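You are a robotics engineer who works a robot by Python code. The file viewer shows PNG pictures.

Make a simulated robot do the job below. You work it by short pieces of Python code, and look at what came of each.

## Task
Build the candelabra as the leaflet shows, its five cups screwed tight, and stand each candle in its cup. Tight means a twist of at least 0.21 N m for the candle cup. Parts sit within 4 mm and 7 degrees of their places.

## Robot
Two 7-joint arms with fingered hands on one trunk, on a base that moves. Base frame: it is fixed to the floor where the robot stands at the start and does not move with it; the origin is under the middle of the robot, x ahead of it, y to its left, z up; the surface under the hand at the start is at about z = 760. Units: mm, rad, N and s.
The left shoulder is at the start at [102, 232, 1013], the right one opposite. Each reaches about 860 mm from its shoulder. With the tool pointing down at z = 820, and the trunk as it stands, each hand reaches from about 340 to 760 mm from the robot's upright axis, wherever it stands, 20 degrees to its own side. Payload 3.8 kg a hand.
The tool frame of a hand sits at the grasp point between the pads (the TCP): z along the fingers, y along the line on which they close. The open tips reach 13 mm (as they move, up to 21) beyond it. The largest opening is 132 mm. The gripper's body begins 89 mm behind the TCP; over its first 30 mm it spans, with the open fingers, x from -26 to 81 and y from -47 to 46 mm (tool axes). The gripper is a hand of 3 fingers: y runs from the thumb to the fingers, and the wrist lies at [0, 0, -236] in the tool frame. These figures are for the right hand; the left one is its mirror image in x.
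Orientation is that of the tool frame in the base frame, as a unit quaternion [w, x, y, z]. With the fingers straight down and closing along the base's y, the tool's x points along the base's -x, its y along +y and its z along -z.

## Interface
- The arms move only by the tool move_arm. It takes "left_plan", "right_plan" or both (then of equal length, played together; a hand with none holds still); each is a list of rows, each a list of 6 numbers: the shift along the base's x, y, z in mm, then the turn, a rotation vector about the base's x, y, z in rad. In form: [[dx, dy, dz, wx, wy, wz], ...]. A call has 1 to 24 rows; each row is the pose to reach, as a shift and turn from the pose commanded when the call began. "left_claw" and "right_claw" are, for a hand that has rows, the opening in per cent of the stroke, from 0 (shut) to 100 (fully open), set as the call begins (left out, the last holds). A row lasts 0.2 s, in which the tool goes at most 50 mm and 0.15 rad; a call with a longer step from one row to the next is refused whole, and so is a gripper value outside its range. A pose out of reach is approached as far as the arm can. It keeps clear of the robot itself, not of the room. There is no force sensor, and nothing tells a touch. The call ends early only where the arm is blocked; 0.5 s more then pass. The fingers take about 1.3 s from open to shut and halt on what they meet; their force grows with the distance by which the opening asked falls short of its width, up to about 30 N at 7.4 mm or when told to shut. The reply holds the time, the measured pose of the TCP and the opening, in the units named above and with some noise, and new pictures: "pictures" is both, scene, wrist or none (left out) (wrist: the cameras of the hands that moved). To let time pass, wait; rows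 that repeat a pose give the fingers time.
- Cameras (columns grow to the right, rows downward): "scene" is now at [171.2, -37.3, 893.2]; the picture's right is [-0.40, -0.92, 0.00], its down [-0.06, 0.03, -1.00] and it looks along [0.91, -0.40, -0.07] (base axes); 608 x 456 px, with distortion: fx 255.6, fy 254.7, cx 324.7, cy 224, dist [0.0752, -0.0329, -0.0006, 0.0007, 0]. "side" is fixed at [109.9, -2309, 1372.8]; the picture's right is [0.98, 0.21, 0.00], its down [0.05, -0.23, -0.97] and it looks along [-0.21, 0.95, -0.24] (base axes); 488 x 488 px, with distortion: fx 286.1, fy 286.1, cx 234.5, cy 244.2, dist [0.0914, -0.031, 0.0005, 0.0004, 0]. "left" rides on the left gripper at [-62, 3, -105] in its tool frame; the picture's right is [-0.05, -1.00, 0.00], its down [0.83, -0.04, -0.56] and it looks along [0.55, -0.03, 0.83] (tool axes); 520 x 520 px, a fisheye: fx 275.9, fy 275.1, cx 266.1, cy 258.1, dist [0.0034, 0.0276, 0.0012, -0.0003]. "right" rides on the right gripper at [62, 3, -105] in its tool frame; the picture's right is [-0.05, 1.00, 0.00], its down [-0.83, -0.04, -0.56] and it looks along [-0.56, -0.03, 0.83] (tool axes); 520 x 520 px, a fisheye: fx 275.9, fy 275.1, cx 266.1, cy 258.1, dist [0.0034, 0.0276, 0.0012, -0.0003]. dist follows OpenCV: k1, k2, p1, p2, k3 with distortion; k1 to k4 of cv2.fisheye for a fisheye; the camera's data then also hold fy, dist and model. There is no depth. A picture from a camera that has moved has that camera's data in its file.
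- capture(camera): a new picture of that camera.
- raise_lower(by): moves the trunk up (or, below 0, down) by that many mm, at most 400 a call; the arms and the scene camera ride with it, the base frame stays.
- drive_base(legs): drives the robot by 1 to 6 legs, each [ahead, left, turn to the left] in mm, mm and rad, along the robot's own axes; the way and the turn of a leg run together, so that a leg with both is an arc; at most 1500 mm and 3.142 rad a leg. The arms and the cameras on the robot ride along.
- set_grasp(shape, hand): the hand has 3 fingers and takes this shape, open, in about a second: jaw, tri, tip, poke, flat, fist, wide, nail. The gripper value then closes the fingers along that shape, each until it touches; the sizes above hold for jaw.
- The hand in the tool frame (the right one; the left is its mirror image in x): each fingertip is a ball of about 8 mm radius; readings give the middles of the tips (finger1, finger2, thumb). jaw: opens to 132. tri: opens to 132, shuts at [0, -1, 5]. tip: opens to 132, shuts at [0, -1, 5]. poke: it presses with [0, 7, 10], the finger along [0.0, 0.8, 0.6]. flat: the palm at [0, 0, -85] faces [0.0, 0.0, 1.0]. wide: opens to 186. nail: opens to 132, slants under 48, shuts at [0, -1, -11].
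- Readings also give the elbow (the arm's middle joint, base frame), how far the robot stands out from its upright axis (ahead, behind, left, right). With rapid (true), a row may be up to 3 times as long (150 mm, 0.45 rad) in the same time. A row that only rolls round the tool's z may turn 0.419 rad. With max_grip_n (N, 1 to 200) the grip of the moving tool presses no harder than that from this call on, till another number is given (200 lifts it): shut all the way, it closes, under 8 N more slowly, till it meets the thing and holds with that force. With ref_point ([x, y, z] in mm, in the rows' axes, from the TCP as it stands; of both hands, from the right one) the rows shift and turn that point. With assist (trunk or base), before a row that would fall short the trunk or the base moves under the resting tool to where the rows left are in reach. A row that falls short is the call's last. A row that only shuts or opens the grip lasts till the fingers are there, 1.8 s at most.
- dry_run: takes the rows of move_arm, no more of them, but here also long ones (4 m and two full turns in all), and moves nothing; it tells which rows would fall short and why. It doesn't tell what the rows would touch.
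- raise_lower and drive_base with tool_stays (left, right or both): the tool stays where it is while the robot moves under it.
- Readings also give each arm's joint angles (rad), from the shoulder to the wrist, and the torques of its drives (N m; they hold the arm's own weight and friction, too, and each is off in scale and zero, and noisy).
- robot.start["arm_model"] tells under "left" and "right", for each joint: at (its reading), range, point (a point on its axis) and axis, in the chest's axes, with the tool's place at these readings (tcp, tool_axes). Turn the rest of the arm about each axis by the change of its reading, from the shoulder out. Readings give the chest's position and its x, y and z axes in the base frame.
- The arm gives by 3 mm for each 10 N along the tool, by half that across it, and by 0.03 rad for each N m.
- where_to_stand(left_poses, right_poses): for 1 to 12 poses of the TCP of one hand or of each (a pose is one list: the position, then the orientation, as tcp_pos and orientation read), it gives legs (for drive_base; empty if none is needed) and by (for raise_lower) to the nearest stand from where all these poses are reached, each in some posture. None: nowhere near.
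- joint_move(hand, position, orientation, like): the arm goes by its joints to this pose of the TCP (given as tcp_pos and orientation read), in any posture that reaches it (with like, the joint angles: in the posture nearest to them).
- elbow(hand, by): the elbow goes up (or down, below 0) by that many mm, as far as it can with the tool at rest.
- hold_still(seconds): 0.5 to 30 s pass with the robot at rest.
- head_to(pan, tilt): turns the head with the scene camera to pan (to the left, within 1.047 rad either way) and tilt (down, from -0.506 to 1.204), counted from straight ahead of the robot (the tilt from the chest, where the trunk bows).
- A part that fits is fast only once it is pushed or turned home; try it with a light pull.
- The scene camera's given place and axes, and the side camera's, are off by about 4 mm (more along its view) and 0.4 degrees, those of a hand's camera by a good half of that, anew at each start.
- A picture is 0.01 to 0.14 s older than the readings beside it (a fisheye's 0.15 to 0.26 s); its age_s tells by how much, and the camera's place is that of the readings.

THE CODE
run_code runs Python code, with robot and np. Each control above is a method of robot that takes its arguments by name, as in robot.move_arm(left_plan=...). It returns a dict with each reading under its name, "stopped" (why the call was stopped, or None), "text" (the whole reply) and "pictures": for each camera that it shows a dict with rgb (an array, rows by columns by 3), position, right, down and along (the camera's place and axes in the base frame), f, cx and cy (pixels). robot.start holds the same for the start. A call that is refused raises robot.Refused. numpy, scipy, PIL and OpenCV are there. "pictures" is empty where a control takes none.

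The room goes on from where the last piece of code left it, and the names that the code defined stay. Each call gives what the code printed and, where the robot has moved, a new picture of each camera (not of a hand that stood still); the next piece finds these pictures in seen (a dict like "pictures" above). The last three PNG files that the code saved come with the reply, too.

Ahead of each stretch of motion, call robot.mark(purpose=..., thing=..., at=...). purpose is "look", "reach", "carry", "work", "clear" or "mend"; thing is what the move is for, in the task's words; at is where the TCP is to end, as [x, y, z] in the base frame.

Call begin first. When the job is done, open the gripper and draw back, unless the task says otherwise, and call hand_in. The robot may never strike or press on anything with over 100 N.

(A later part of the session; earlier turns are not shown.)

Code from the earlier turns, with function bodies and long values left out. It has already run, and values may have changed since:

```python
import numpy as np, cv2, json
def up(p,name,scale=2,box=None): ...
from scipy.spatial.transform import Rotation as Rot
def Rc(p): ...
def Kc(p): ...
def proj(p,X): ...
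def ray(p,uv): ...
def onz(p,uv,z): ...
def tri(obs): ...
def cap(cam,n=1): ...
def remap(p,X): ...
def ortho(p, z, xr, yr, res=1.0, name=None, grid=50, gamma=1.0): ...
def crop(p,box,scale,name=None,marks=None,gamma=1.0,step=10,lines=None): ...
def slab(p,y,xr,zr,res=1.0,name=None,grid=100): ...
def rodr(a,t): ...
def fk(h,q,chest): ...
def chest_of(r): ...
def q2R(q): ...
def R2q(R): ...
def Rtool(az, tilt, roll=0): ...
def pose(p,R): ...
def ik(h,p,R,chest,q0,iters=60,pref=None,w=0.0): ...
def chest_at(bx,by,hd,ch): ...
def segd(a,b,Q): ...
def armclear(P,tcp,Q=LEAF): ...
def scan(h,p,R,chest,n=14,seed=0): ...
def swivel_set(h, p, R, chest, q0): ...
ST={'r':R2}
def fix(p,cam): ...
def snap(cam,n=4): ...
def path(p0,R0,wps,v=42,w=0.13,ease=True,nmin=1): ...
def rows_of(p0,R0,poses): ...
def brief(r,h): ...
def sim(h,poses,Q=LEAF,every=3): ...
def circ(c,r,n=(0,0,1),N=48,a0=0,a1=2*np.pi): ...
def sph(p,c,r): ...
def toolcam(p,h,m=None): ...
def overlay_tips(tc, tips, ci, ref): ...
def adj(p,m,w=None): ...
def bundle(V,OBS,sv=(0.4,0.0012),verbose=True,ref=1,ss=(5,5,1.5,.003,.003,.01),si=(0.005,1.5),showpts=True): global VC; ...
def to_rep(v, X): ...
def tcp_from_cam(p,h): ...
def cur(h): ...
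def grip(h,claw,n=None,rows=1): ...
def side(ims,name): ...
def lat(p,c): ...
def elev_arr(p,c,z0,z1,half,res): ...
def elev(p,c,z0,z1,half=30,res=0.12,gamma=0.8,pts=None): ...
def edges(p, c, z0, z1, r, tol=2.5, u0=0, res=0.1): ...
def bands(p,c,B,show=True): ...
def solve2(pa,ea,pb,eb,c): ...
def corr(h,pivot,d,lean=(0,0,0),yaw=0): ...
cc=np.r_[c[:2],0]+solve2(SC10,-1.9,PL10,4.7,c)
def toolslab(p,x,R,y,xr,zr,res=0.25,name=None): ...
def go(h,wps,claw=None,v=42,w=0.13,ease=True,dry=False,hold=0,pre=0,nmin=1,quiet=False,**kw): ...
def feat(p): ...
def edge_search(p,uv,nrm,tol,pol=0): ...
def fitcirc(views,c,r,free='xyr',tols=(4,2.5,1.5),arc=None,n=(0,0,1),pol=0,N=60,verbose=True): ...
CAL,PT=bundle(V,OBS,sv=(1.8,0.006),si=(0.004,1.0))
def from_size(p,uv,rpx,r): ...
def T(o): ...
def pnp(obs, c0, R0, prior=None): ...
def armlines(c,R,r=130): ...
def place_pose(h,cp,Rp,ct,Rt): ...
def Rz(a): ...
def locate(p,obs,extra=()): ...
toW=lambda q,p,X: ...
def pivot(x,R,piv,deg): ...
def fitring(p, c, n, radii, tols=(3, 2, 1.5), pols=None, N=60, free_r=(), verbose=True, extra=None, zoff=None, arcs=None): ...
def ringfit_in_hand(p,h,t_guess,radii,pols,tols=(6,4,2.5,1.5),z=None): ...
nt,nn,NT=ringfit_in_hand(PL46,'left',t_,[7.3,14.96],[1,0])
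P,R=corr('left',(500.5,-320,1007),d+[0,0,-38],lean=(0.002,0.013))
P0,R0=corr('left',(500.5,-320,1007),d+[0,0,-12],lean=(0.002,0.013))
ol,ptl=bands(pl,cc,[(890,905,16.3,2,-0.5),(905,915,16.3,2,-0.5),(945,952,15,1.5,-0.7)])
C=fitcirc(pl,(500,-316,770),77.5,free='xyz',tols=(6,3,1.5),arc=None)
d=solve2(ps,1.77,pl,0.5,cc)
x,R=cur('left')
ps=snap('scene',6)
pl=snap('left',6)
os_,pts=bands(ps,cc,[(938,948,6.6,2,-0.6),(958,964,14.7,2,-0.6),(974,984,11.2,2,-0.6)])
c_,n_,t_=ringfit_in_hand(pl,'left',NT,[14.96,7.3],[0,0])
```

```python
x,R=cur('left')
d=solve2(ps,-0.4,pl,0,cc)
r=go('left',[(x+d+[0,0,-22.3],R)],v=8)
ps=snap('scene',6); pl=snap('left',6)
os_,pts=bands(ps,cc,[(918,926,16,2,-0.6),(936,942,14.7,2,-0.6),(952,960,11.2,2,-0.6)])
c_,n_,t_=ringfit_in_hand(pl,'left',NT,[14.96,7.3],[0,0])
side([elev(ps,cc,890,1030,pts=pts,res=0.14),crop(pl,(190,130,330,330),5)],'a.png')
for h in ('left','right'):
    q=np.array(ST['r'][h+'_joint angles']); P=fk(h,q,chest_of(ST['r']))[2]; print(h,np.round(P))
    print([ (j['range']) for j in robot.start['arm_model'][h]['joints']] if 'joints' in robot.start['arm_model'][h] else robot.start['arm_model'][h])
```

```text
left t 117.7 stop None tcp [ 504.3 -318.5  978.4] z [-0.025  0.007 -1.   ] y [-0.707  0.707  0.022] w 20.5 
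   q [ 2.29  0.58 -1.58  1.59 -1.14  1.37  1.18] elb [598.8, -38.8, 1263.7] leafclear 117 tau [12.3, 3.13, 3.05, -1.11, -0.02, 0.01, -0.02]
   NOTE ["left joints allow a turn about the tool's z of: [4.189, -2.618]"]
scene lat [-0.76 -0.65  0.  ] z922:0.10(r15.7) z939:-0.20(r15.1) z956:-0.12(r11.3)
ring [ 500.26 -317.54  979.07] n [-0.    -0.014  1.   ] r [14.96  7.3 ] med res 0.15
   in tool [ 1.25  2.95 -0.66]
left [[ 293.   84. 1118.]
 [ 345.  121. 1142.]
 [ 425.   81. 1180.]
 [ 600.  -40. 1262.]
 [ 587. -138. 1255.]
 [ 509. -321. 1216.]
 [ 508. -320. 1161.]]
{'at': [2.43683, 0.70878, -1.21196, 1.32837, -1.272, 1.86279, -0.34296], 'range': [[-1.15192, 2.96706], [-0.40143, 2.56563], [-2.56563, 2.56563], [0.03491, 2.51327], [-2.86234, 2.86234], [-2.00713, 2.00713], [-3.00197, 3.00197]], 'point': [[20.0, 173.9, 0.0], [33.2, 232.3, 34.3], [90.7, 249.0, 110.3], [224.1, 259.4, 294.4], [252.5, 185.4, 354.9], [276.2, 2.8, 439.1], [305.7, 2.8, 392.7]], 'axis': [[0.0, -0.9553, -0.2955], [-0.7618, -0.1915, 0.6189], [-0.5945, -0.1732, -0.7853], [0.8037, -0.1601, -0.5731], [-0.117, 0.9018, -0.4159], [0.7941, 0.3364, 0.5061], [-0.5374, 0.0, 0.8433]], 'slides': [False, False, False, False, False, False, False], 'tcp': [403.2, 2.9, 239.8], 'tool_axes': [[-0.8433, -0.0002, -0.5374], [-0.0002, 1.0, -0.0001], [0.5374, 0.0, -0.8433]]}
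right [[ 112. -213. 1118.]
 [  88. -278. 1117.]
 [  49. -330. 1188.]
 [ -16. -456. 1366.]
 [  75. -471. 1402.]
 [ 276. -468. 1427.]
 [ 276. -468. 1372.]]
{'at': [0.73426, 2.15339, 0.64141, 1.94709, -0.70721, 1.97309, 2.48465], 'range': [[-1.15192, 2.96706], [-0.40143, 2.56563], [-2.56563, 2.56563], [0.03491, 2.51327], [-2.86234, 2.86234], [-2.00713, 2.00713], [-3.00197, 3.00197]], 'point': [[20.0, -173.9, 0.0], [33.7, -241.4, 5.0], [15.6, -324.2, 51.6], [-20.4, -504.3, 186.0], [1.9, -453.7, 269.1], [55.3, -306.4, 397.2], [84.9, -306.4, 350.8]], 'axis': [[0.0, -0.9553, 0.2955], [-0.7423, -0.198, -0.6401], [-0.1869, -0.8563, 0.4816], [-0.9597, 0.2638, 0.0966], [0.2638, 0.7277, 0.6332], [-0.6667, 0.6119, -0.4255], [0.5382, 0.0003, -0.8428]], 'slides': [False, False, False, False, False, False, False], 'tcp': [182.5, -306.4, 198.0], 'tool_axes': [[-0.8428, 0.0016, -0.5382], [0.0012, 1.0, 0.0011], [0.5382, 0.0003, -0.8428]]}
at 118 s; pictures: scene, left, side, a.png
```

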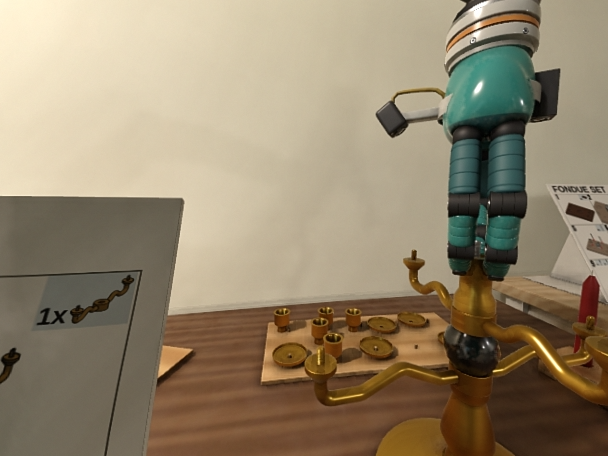

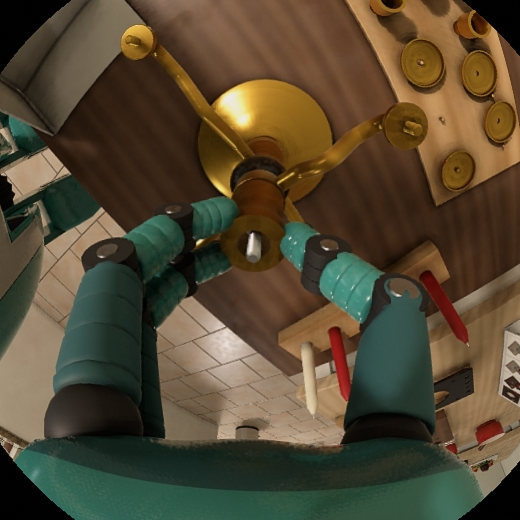

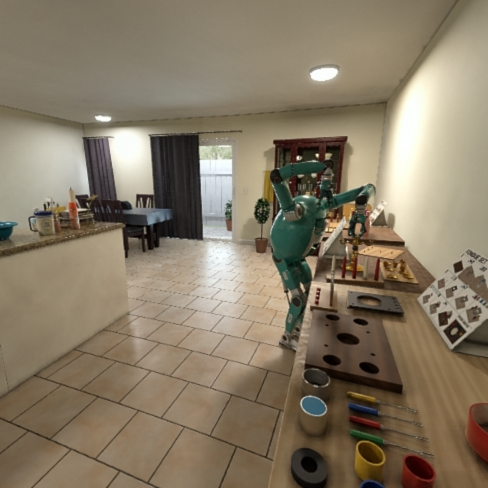

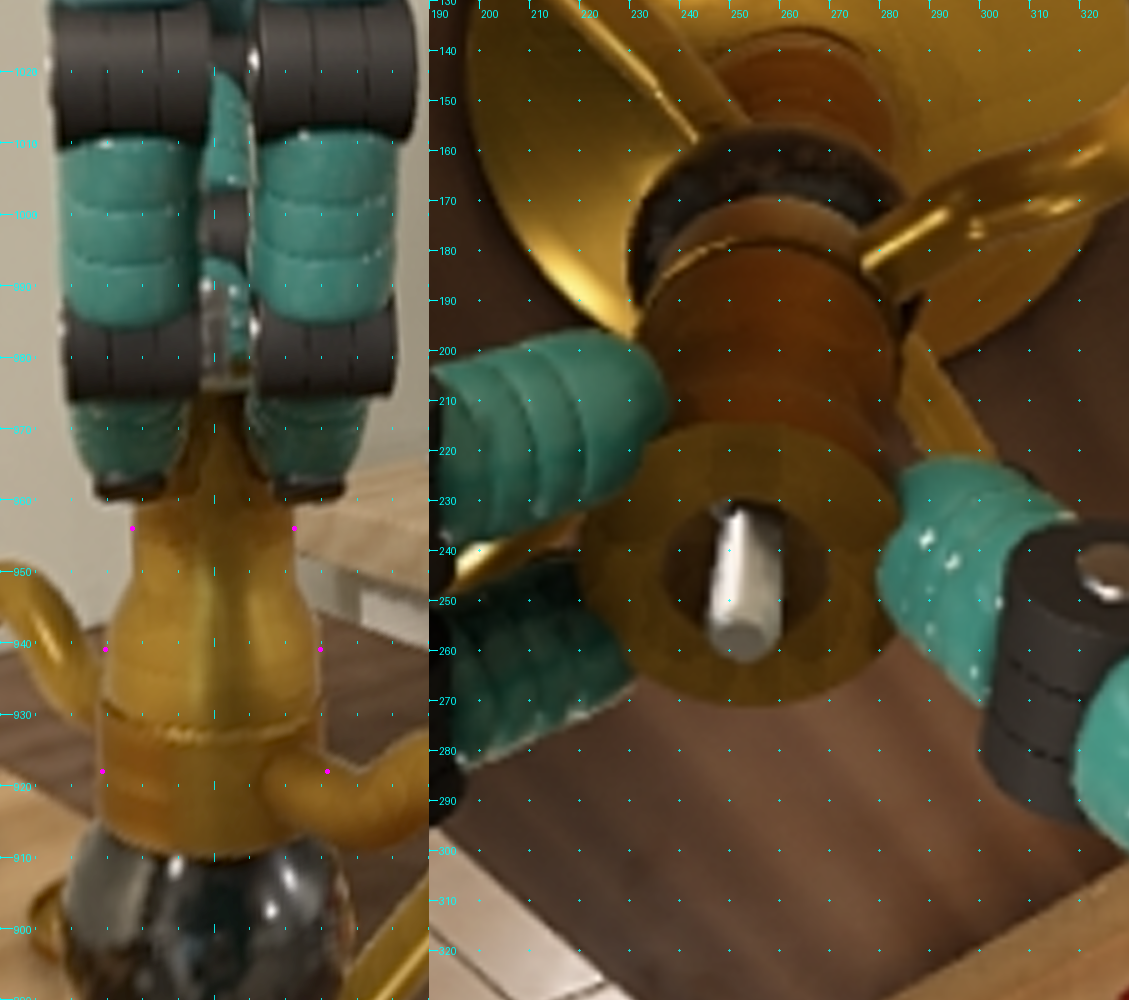

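```python
x,R=cur('left')
robot.mark(purpose='clear',thing='neck',at=[float(x[0]),float(x[1]),1020.])
grip('left',40)
Rp=Rtool(-100,0,180)
wps=[(x+[0,0,40],R),((600,-255,1020),Rtool(-120,0,180)),((705,-212,930),Rp),((731,-207,835),Rp)]
_=go('left',wps,dry=True)
```

```text
left t 119.0 stop None tcp [ 504.3 -318.5  978.6] z [-0.025  0.007 -1.   ] y [-0.707  0.707  0.022] w 52.3 
   q [ 2.29  0.58 -1.58  1.59 -1.14  1.37  1.18] elb [598.8, -38.8, 1263.7] leafclear 117 tau [12.35, 2.93, 2.88, -1.27, -0.18, 0.06, 0.0]
   NOTE ["left joints allow a turn about the tool's z of: [4.189, -2.618]"]
   tips [[-11.7, 33.6, 5.1], [12.1, 34.9, 4.4], [0.1, -35.2, 3.7]]
0 [ 503. -319. 1001.] [ 2.32  0.59 -1.56  1.57 -1.11  1.41  1.17] elb [ 597.  -37. 1271.] clr 120 err 0.0 0.0
3 [ 585. -263. 1020.] [ 2.31  0.82 -1.6   1.63 -1.12  1.44  1.23] elb [ 624.   32. 1281.] clr 120 err 0.0 0.0
6 [ 681. -219.  966.] [ 2.2   0.94 -1.7   1.56 -1.2   1.37  1.27] elb [ 647.   74. 1250.] clr 110 err 0.0 0.0
9 [ 729. -207.  853.] [ 2.    0.89 -1.78  1.44 -1.3   1.2   1.26] elb [ 662.   66. 1190.] clr 88 err 0.0 0.0
10 [ 731. -207.  835.] [ 1.97  0.88 -1.79  1.42 -1.31  1.17  1.25] elb [ 663.   63. 1180.] clr 84 err 0.0 0.0
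11 rows every row is in reach
at 119 s; pictures: scene, left, side
```

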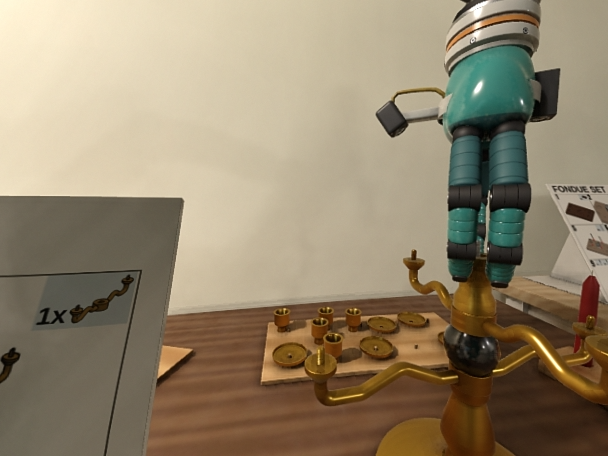

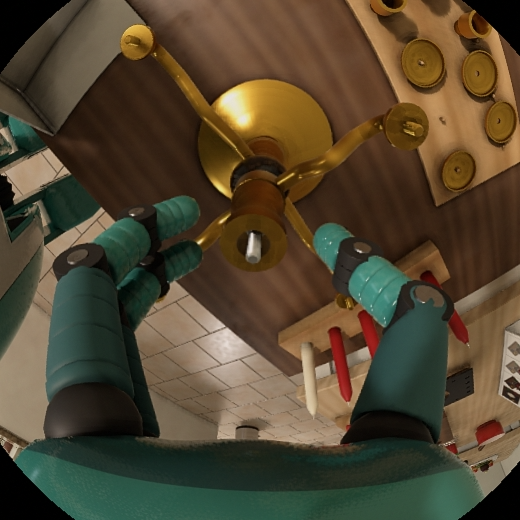

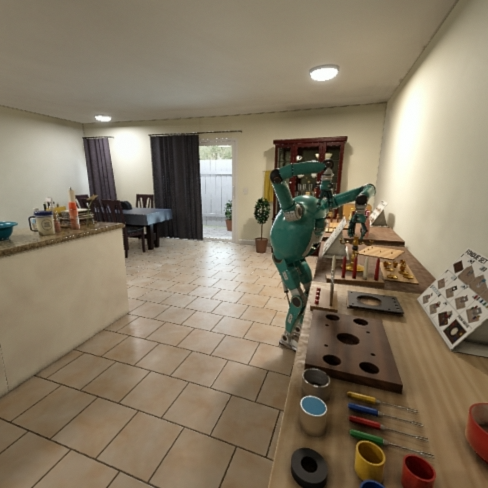

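```python
robot.mark(purpose='reach',thing='drip pan',at=[731,-207,780])
wps=[(x+[0,0,45],R),((600,-255,1025),Rtool(-120,0,180)),((705,-212,930),Rp),((731,-207,825),Rp)]
r=go('left',wps,claw=54,hold=2)
ps=snap('scene',6); pl=snap('left',6)
up(pl,'b.png',2)
crop(ps,(255,295,395,385),7,'a.png')
```

```text
left t 121.9 stop None tcp [ 733.6 -207.2  828. ] z [ 0.007  0.004 -1.   ] y [-0.985  0.171 -0.007] w 70.5 
   q [ 1.98  0.87 -1.79  1.42 -1.32  1.17  1.26] elb [663.9, 62.7, 1175.5] leafclear 80 tau [13.88, 3.08, 2.56, -0.48, -0.28, -0.02, 0.05]
   NOTE ["left joints allow a turn about the tool's z of: [4.189, -1.745]"]
at 122 s; pictures: scene, left, side, b.png, a.png
```

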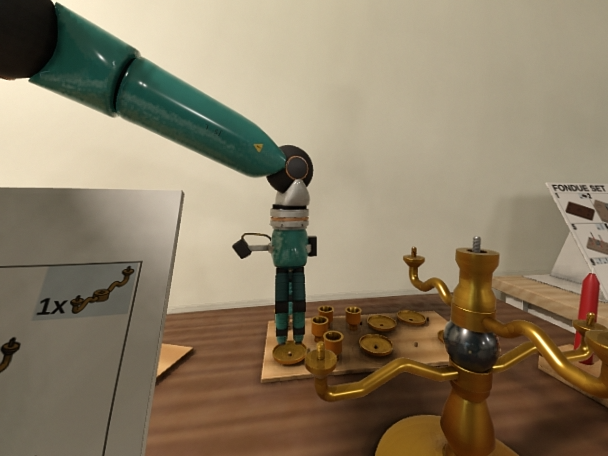

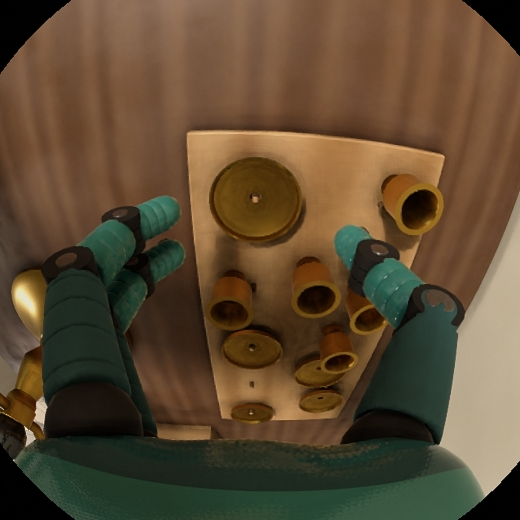

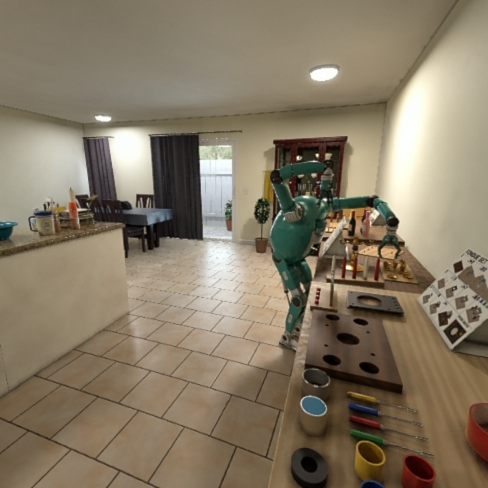

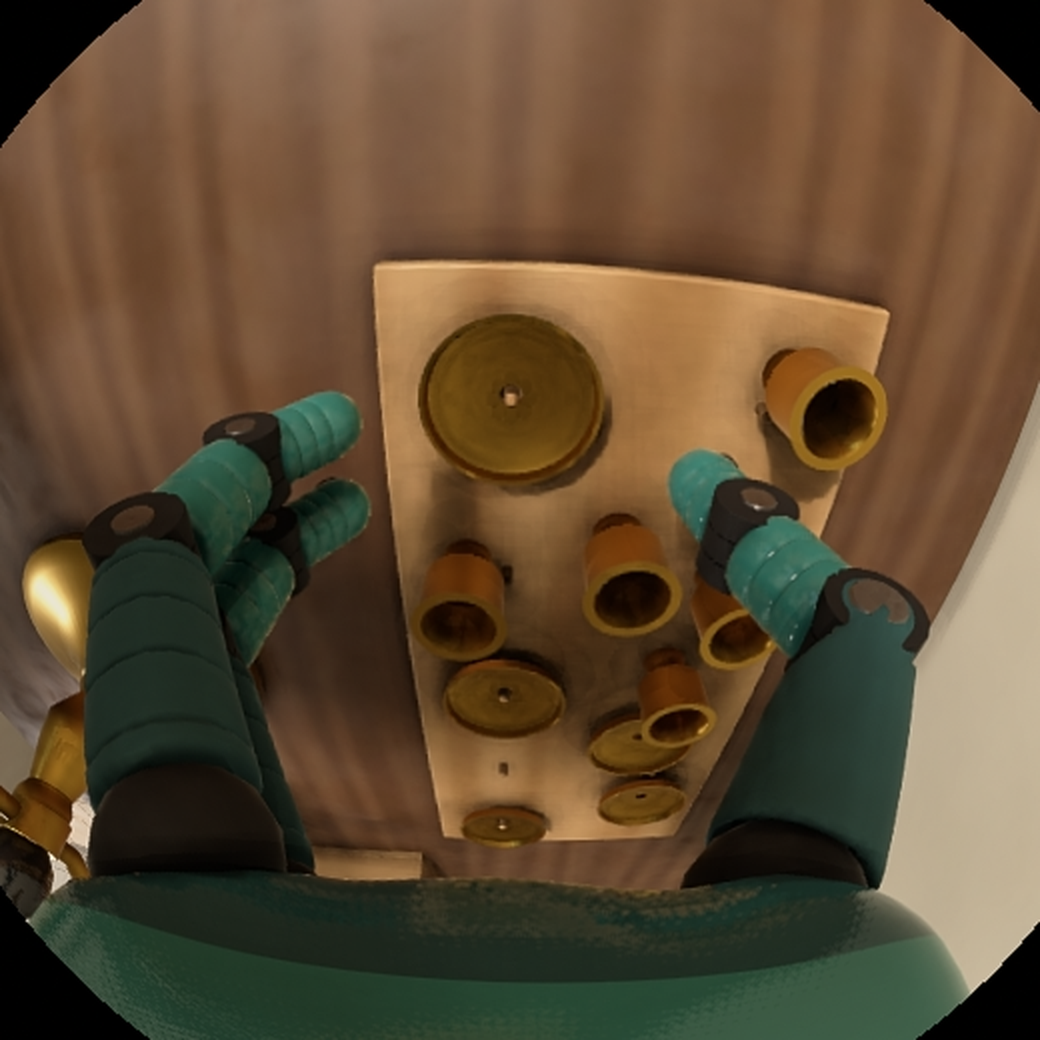

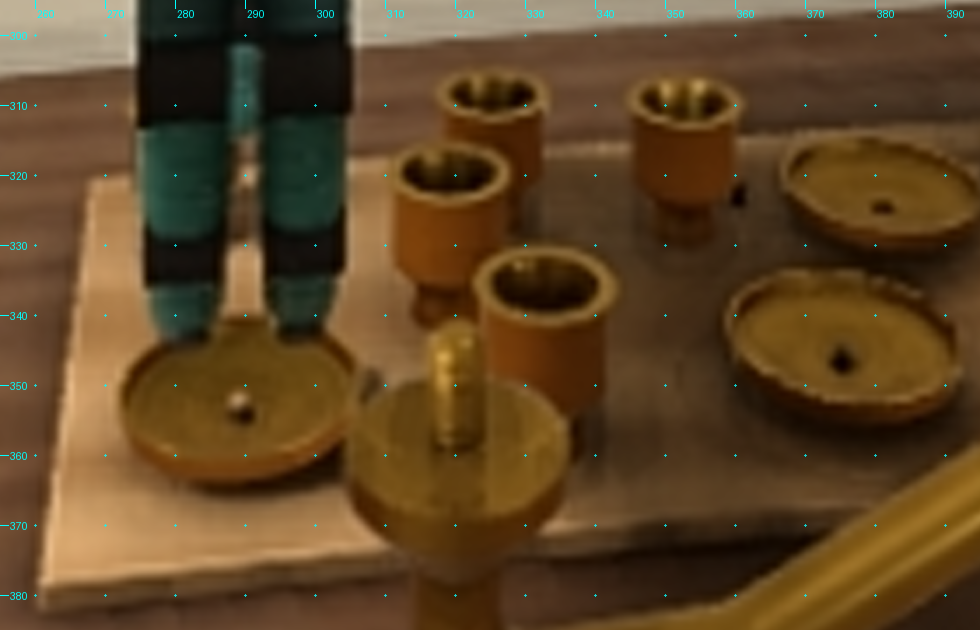

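```python
pl=snap('left',10); ps=snap('scene',10)
PL1=pl; PS1=ps
crop(pl,(195,140,325,260),8,'a.png',gamma=0.7)
crop(pl,(195,245,395,435),5.2,'b.png',gamma=0.7)
crop(pl,(360,150,460,250),8,'c.png',gamma=0.7)
```

```text
at 122 s; pictures: a.png, b.png, c.png
```

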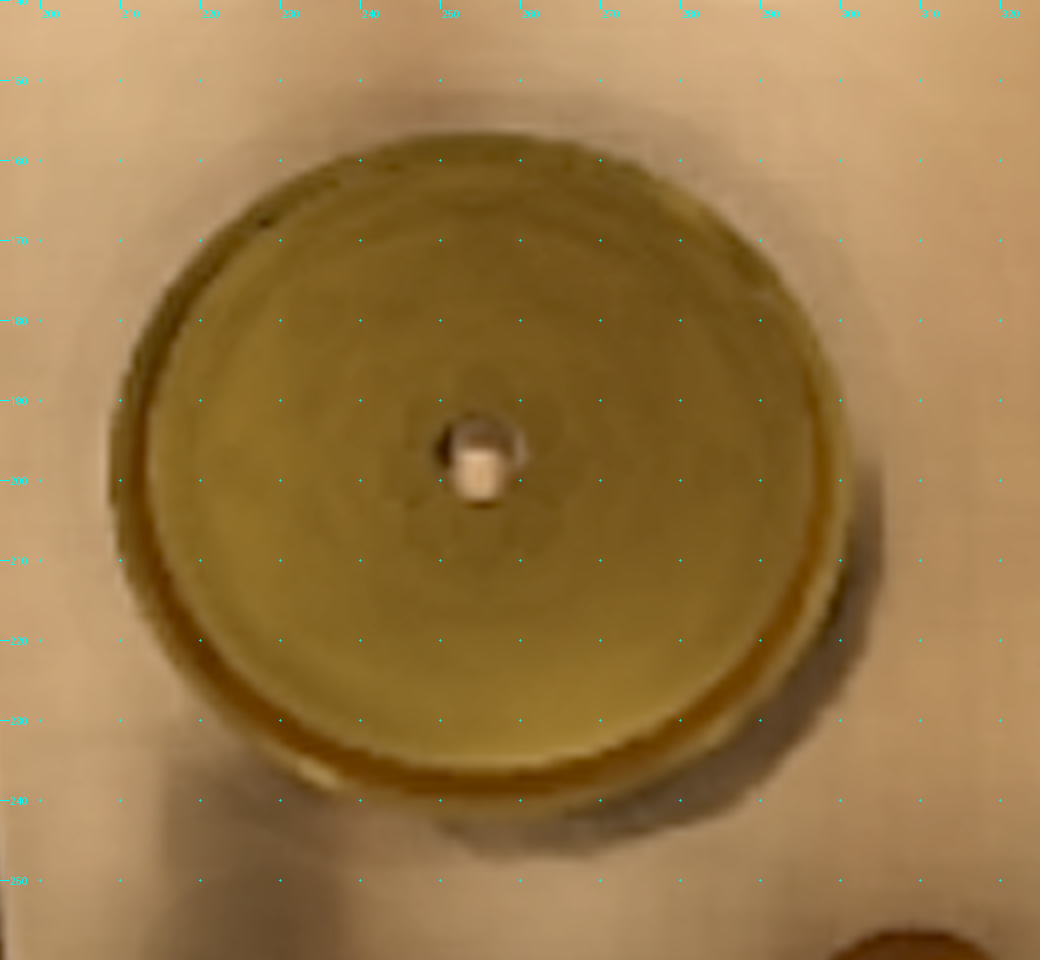

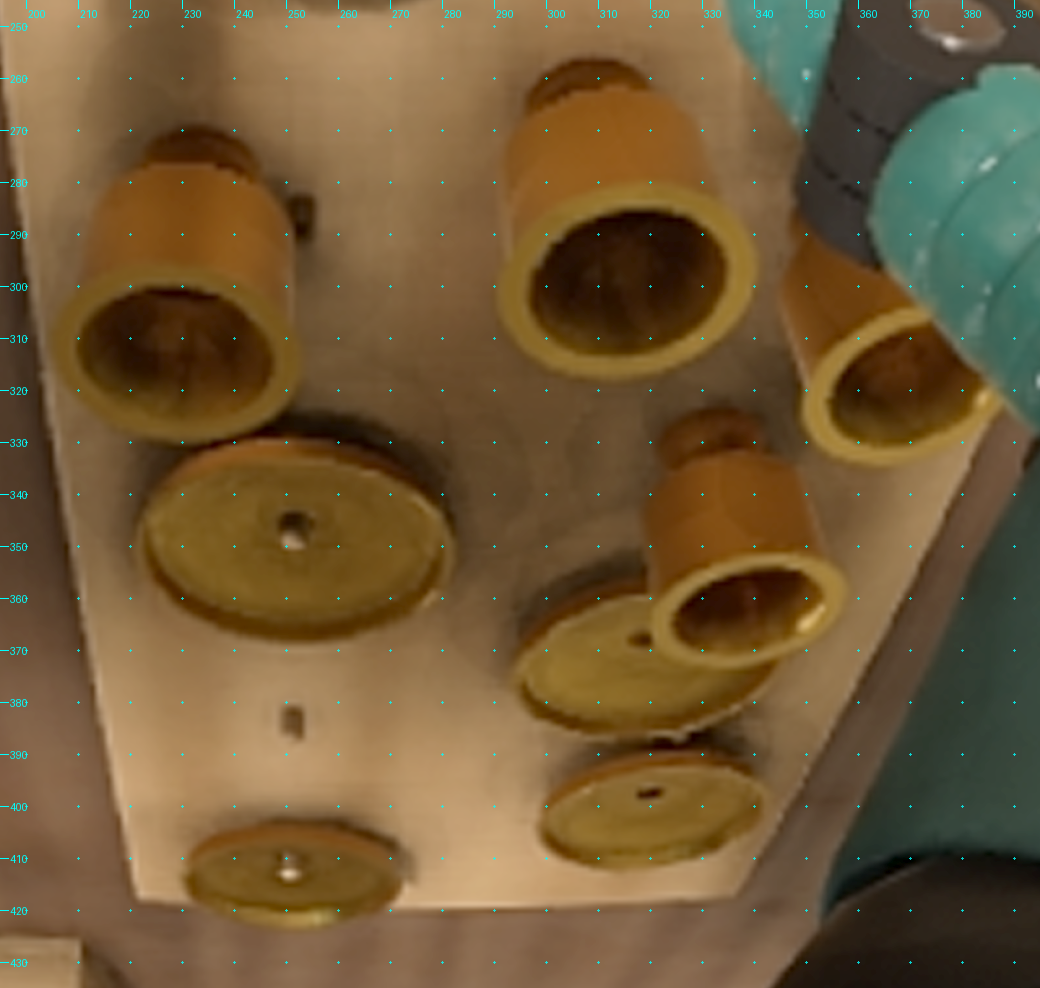

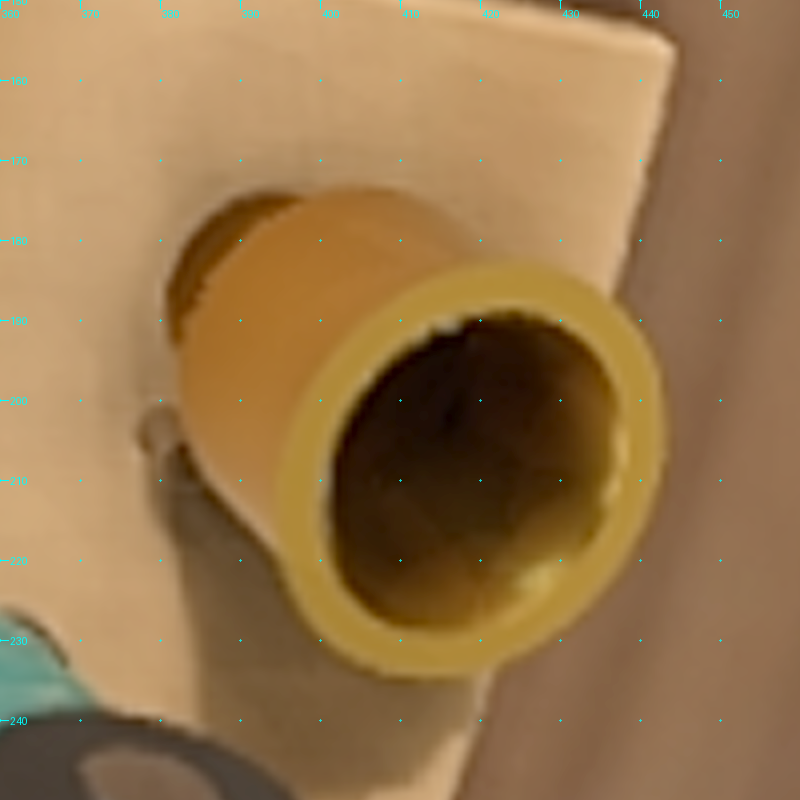

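```python
print({k:np.round(v,1) for k,v in PT.items()})
c0=onz(pl,(254.5,198.5),774)
C=fitcirc(pl,c0,27,free='xyr',tols=(4,2.5,1.5))
C2=fitcirc([pl,ps],C[:3],C[3],free='xyzr',tols=(2.5,1.5))
side([crop(pl,(195,140,325,260),5,lines=[circ(C2[:3],C2[3])],gamma=0.7),crop(ps,(262,330,317,375),12,lines=[circ(C2[:3],C2[3])],gamma=0.7)],'a.png')
```

```text
{'T2a': array([ 695.1, -161.7,  765.4]), 'T2b': array([ 635.5, -528. ,  765.4]), 'T2c': array([ 863.1, -189.3,  765.5]), 'T2d': array([ 803.3, -556.8,  765.5]), 'c1': array([ 824.2, -211.3,  802.6]), 'c2': array([ 802.8, -294.6,  802.5]), 'c3': array([ 782.2, -344.4,  802.6]), 'c4': array([ 762.4, -269.4,  802.6]), 'c5': array([ 705.1, -274. ,  802.7]), 'rodtop': array([ 501.8, -321.5,  990.6]), 'rodbase': array([ 501.8, -321.5,  791.3]), 'pin': array([ 695.1, -422.8,  773.5]), 'p1pin': array([ 730.9, -209.1,  773. ]), 'p2pin': array([ 707.5, -351.6,  773.2]), 'T1a': array([585.3,  71.5, 765.5]), 'T1b': array([810.3, -60. , 765.4]), 'neck': array([688.9, 176. , 811.2]), 'ball': array([653.7,  85.7, 800.3]), 'vase': array([745.9, 267.9, 841.4]), 'hubL': array([848.3, 104.6, 782. ]), 'hubS': array([779.7, 144.2, 782.1]), 'T1d': array([746.8, 347.7, 765.5]), 'T1c': array([971.8, 217.6, 765.4])}
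circle [ 730.46 -206.05  774.     26.48] med res 0.34
circle [ 730.32 -206.39  772.91   26.72] med res 0.43
at 122 s; pictures: a.png
```

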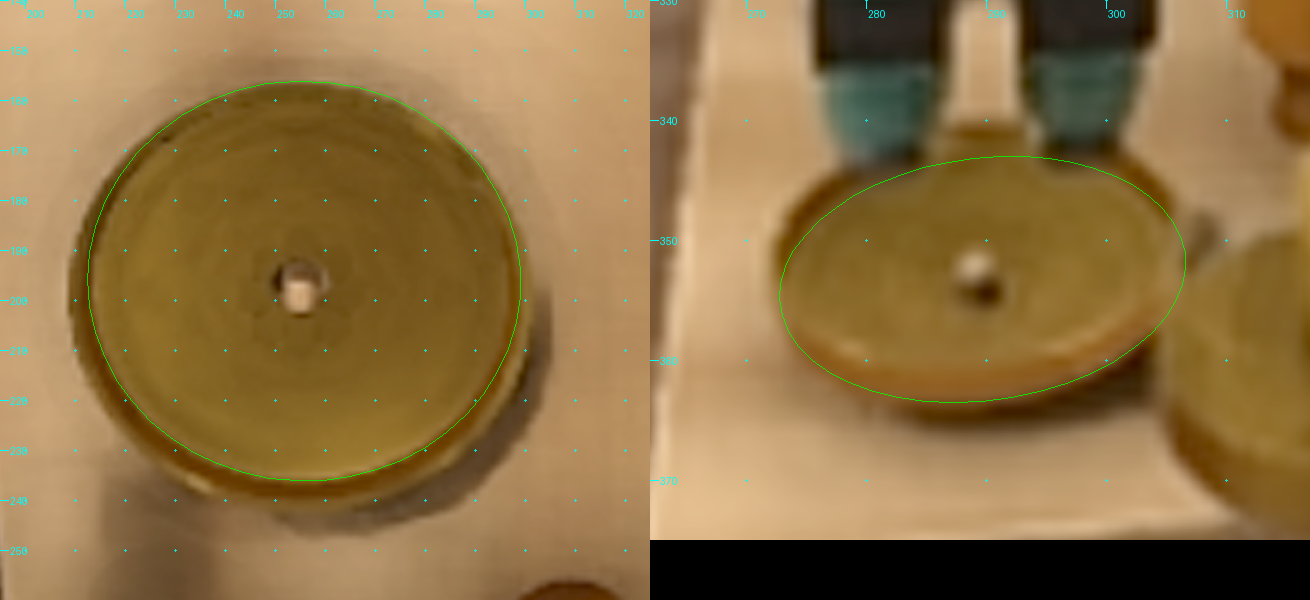

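```python
cups={}
for k,uv in dict(c1=(419,208.5),c4=(315.5,299),c5=(229,312.5),c3=(338.5,362)).items():
    c0=onz(pl,uv,802.6); C=fitcirc(pl,c0,11.2,free='xyr',tols=(2.5,1.5),pol=0); cups[k]=C
    c_,n_,r_=fitring(pl,C[:3],(0,0,1),[14.8,C[3]],free_r=(1,),tols=(1.5,1.2))
    print(k,PT[k].round(1))
side([crop(pl,(178,121,198,141),25,gamma=0.7,step=5),crop(pl,(434,145,454,165),25,gamma=0.7,step=5)],'a.png')
side([crop(pl,(211,408,231,428),25,gamma=0.7,step=5),crop(pl,(326,408,346,428),25,gamma=0.7,step=5)],'b.png')
```

```text
circle [ 823.32 -209.17  802.6    12.46] med res 0.12
ring [ 816.15 -203.58  814.01] n [0.001 0.003 1.   ] r [14.8  11.37] med res 0.09
c1 [ 824.2 -211.3  802.6]
circle [ 761.58 -267.49  802.6    12.48] med res 0.08
ring [ 759.84 -256.69  814.05] n [0.    0.004 1.   ] r [14.8  11.36] med res 0.08
c4 [ 762.4 -269.4  802.6]
circle [ 703.81 -272.67  802.6    12.48] med res 0.18
ring [ 707.11 -261.46  814.06] n [-0.001 -0.004  1.   ] r [14.8  11.43] med res 0.17
c5 [ 705.1 -274.   802.7]
circle [ 781.92 -343.79  802.6    12.35] med res 0.08
ring [ 789.86 -384.1   776.14] n [ 0.028 -0.007  1.   ] r [14.8 14.8] med res 0.1
c3 [ 782.2 -344.4  802.6]
at 122 s; pictures: a.png, b.png
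```

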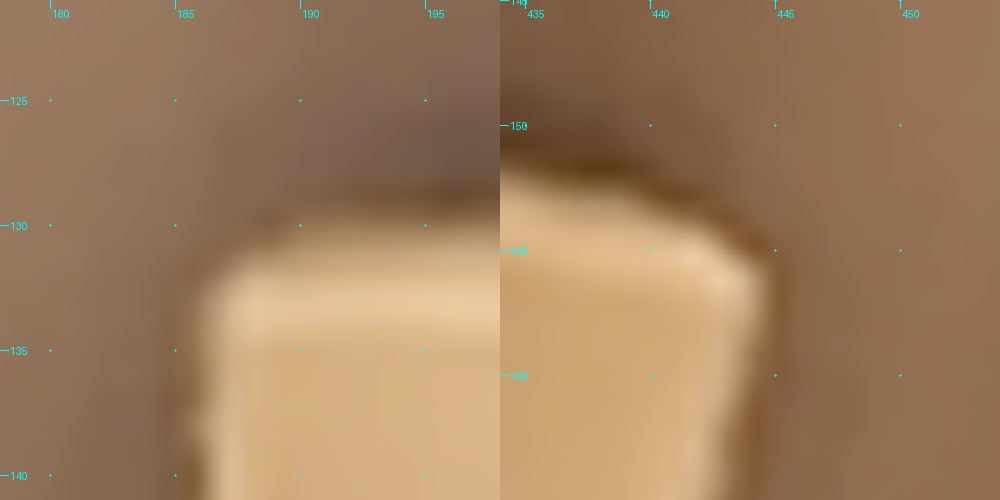

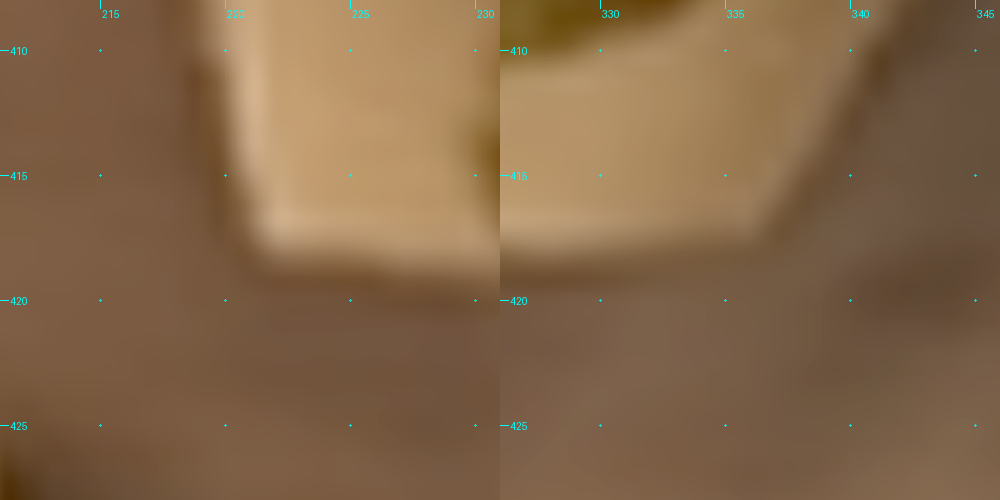

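```python
obs={'T2a':(186.6,131.6),'T2c':(444.4,155.8),'T2b':(220.9,418.2),'T2d':(336.8,417.6),'p1pin':(255,199.4),'p2pin':(251.3,348.6)}
for k in cups: obs[k]=proj(pl,cups[k][:3])
plb=locate(pl,obs)
# scene
obs_s={}
for k,uv in dict(c4=(319.4,319.5),c5=(332.8,335.5),c3=(352.8,309.5),c2=(325.4,308.6)).items():
    C=fitcirc(ps,PT[k],12.47,free='xy',tols=(2,1.2)); obs_s[k]=proj(ps,C[:3])
obs_s['T2a']=(260.6,378.8); obs_s['T2c']=(267.7,320.6); obs_s['p1pin']=(289,352.2)
psb=locate(ps,obs_s)
L=[]
for z,r_,ci in [(774.5,27.8,0)]:
    pass
C=fitcirc(plb,(731,-209,775),27.8,free='xyr',tols=(1.5,1.2),arc=(150,390))
side([crop(plb,(195,140,325,260),5,lines=[circ(C[:3],C[3])],gamma=0.7),crop(psb,(262,330,317,375),12,lines=[circ(C[:3],C[3])],gamma=0.7)],'a.png')
```

```text
w [ 0.87 -2.75 -0.02] [ 0.21 -0.05 -0.03] res px [-0.6  0.1  0.2  0.2  0.5  0.  -0.7  0.2  0.2  0.1  0.1  0.4  0.1 -0.2 -0.1  0.   0.2 -0.4 -0.4 -0.4]
circle [ 760.94 -268.28  802.6    12.47] med res 0.64
circle [ 706.78 -270.46  802.74   12.47] med res 0.32
circle [ 776.65 -340.56  802.56   12.47] med res 0.32
circle [ 805.43 -291.68  802.49   12.47] med res 0.3
w [ 0.9  -2.75 -1.49] [-0.4   0.01  0.12] res px [-1.3 -0.2  0.6  0.6 -0.7 -1.   0.5  0.6 -0.1 -0.2  0.1  0.   0.4  0. ]
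circle [ 730.67 -210.03  775.     28.46] med res 0.13
at 122 s; pictures: a.png
```

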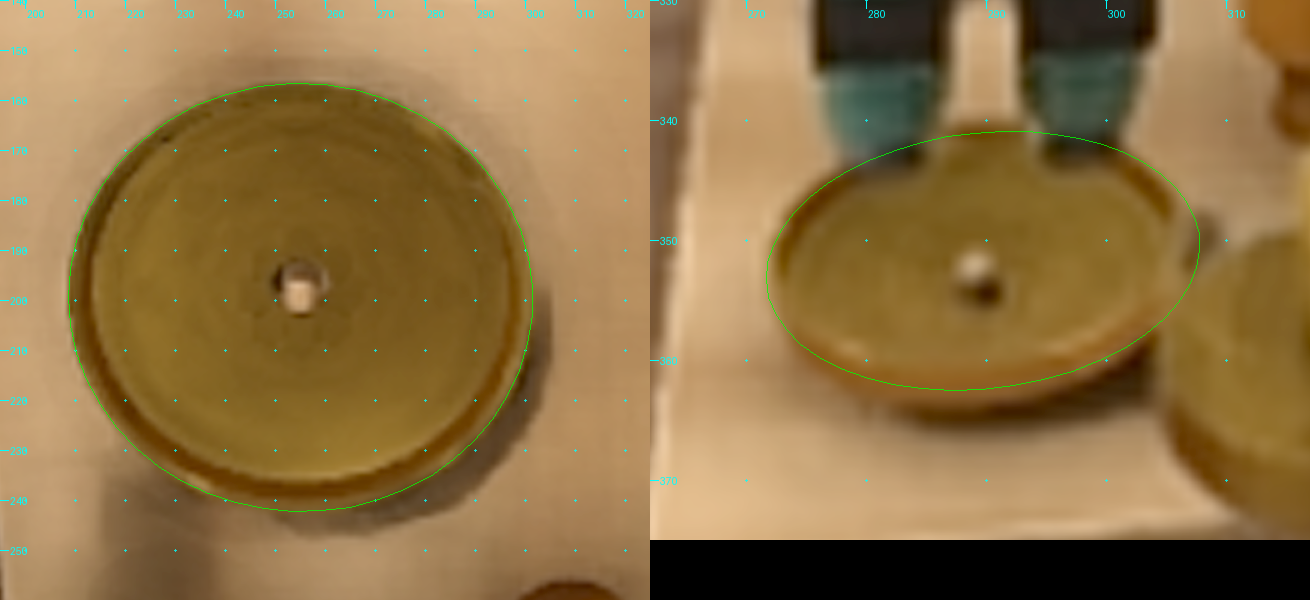

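```python
C=fitcirc(pl,(730,-207,777),28.1,free='xyr',tols=(1.5,1.2),arc=(150,390))
Rg=Rp@Rot.from_rotvec([-0.010,0,0]).as_matrix()
pg=np.r_[C[:2],0]-Rg@np.array([1.4,2.3,0]); pg[2]=782.0
print(pg)
r=go('left',[(pg+[0,0,14],Rg),(pg,Rg)],v=18)
pl=snap('left',6); ps=snap('scene',6)
x,R=tcp_from_cam(pl,'left'); print(x,R[:,2],r['left_fingertips'])
C3=fitcirc(pl,C[:3],C[3],free='xyz',tols=(3,2,1.2),arc=(180,380))
print((C3[:3]-x)@R)
side([crop(pl,(150,160,370,320),3.5,lines=[circ(C3[:3],C3[3])],gamma=0.7),crop(ps,(255,325,325,385),9.3,gamma=0.7)],'a.png')
```

```text
circle [ 729.83 -207.21  777.     28.15] med res 0.11
[ 732.342 -206.236  782.   ]
left t 123.1 stop None tcp [ 732.  -206.8  782.2] z [-0.012  0.008 -1.   ] y [-0.984  0.176  0.013] w 70.5 
   q [ 1.9   0.83 -1.8   1.36 -1.34  1.11  1.24] elb [662.1, 56.6, 1145.9] leafclear 68 tau [14.11, 3.51, 2.34, -0.3, -0.26, -0.02, 0.04]
   NOTE ["left joints allow a turn about the tool's z of: [4.189, -1.745]"]
[ 730.932 -205.655  782.05 ] [-0.012  0.007 -1.   ] [[-11.6, 42.2, 5.3], [12.0, 41.9, 4.9], [0.2, -43.7, 3.7]]
circle [ 728.98 -206.46  776.74   28.15] med res 0.11
[1.17  1.713 5.325]
at 123 s; pictures: scene, left, side, a.png
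```

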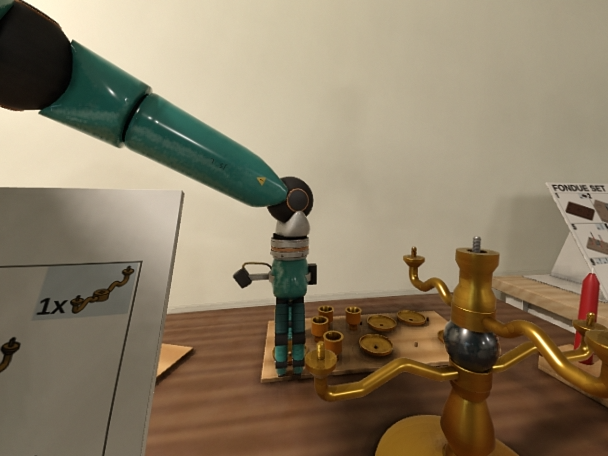

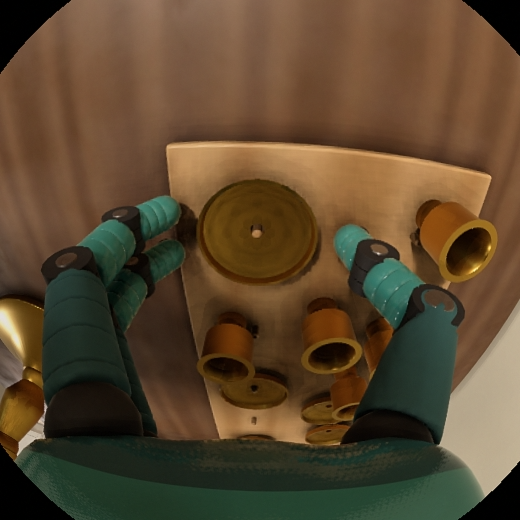

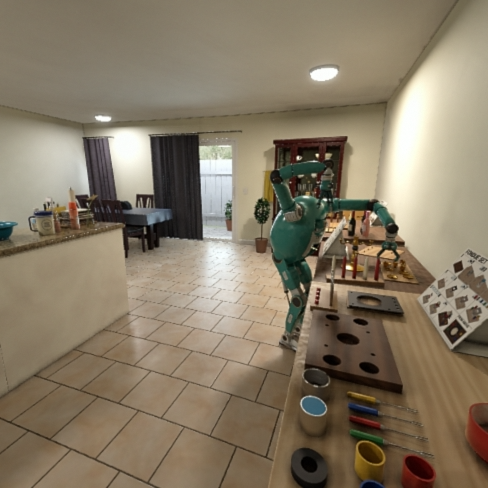

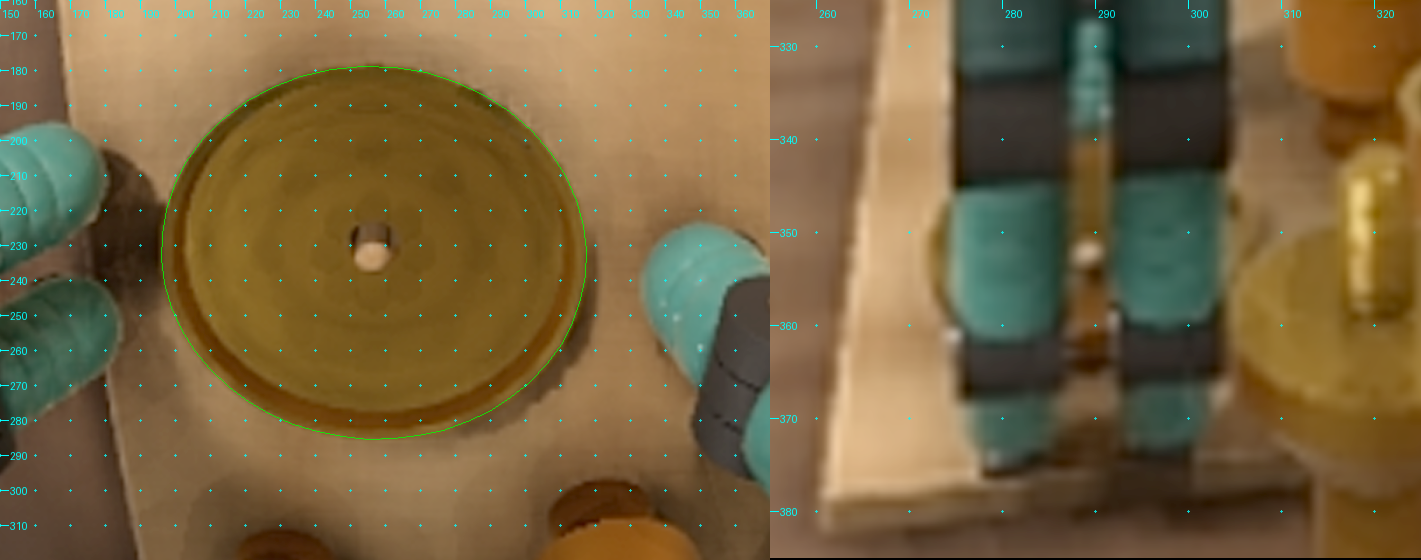

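```python
r=robot.move_arm(left_plan=[[0,0,-1.6,0,0,0]]); ST['r']=r
r=grip('left',0,12)
pl=snap('left',6)
x,R=tcp_from_cam(pl,'left'); print(x)
C3=fitcirc(pl,C3[:3],C[3],free='xyz',tols=(3,2,1.2),arc=(180,380))
print((C3[:3]-x)@R)
crop(pl,(150,160,370,320),5,'a.png',lines=[circ(C3[:3],C3[3])],gamma=0.7)
```

```text
left t 124.4 stop None tcp [ 730.6 -207.2  781.6] z [-0.007  0.005 -1.   ] y [-0.984  0.178  0.007] w 64.2 
   q [ 1.9   0.83 -1.8   1.36 -1.35  1.11  1.24] elb [662.1, 56.6, 1145.9] leafclear 68 tau [12.61, 2.33, 1.61, 0.47, 0.05, 0.07, 0.02]
   NOTE ["left joints allow a turn about the tool's z of: [4.189, -1.745]"]
   tips [[-12.2, 42.0, 5.7], [12.4, 40.9, 4.6], [0.1, -38.9, 3.7]]
[ 730.689 -206.67   780.238]
circle [ 729.67 -207.12  776.43   28.15] med res 0.11
[0.635 0.899 3.815]
at 124 s; pictures: scene, left, side, a.png
```

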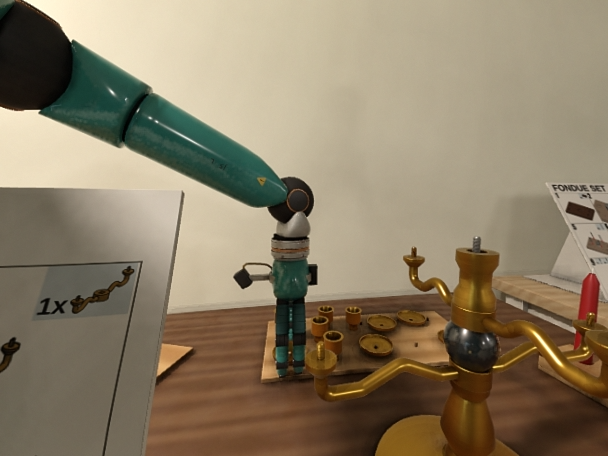

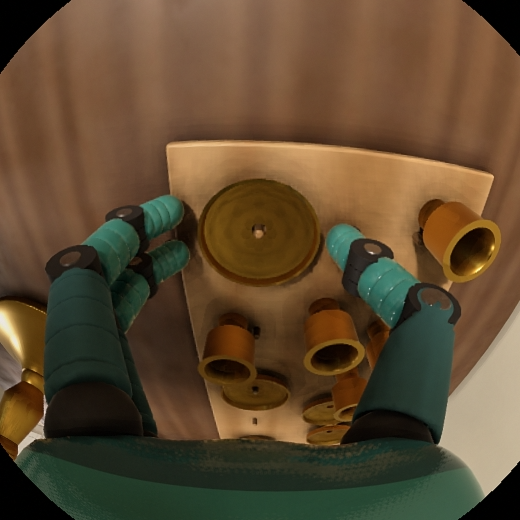

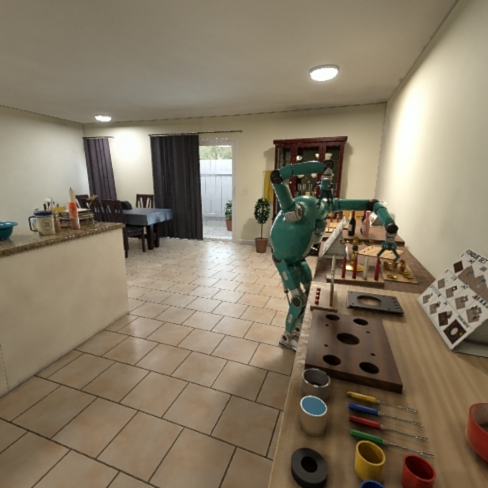

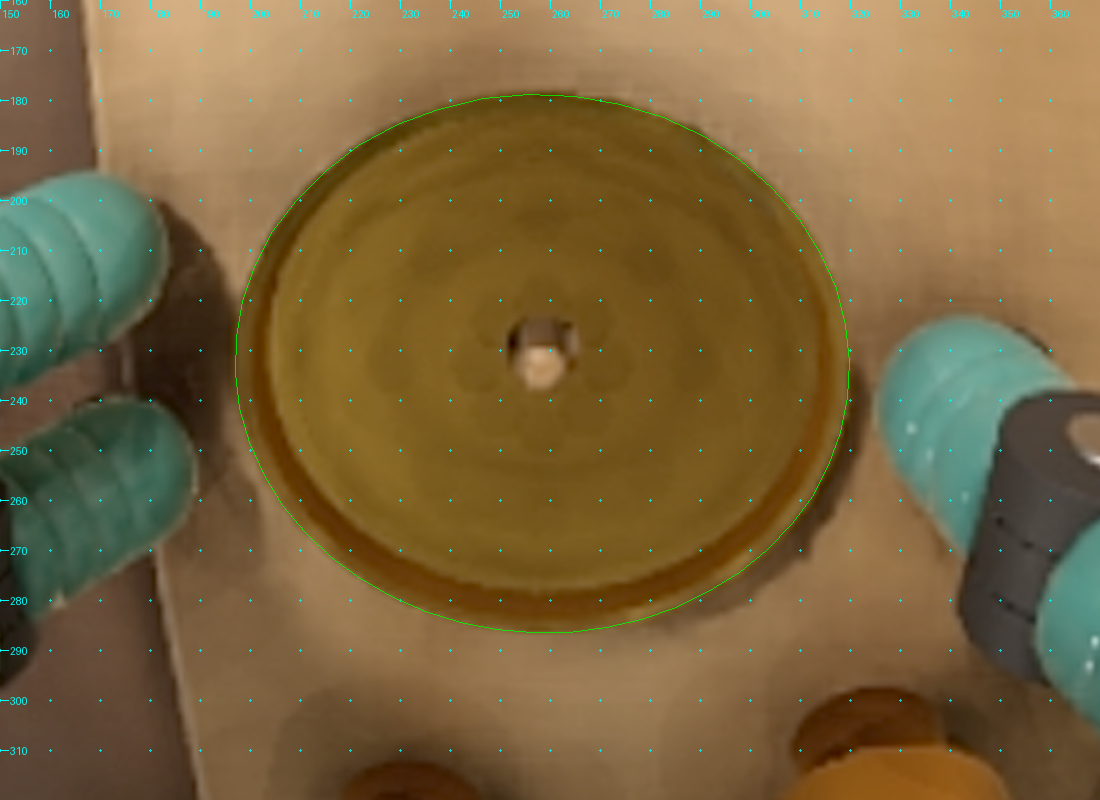

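```python
robot.mark(purpose='mend',thing='drip pan',at=[731,-207,783])
r=robot.move_arm(left_plan=[[0,0,1,0,0,0],[0,0,2.0,0,0,0]],left_claw=53); ST['r']=r; brief(r,'left')
pl=snap('left',6)
x,R=tcp_from_cam(pl,'left'); print(x,r['left_fingertips'])
C3=fitcirc(pl,C3[:3],C[3],free='xyz',tols=(3,2,1.2),arc=(180,380))
print((C3[:3]-x)@R)
```

```text
left t 125.3 stop None tcp [ 729.8 -206.3  780.7] z [-0.011  0.007 -1.   ] y [-0.984  0.178  0.012] w 73.0 
   q [ 1.9   0.83 -1.8   1.37 -1.35  1.11  1.24] elb [662.1, 56.6, 1145.9] leafclear 68 tau [13.71, 2.66, 2.81, -0.73, -0.09, 0.17, -0.06]
   NOTE ["left joints allow a turn about the tool's z of: [4.189, -1.745]"]
[ 729.425 -206.455  780.683] [[-11.9, 42.1, 4.2], [12.0, 43.3, 5.4], [-0.3, -48.4, 4.6]]
circle [ 729.78 -207.37  777.19   28.15] med res 0.11
[ 0.85  -0.556  3.485]
at 125 s; pictures: scene, left, side
```

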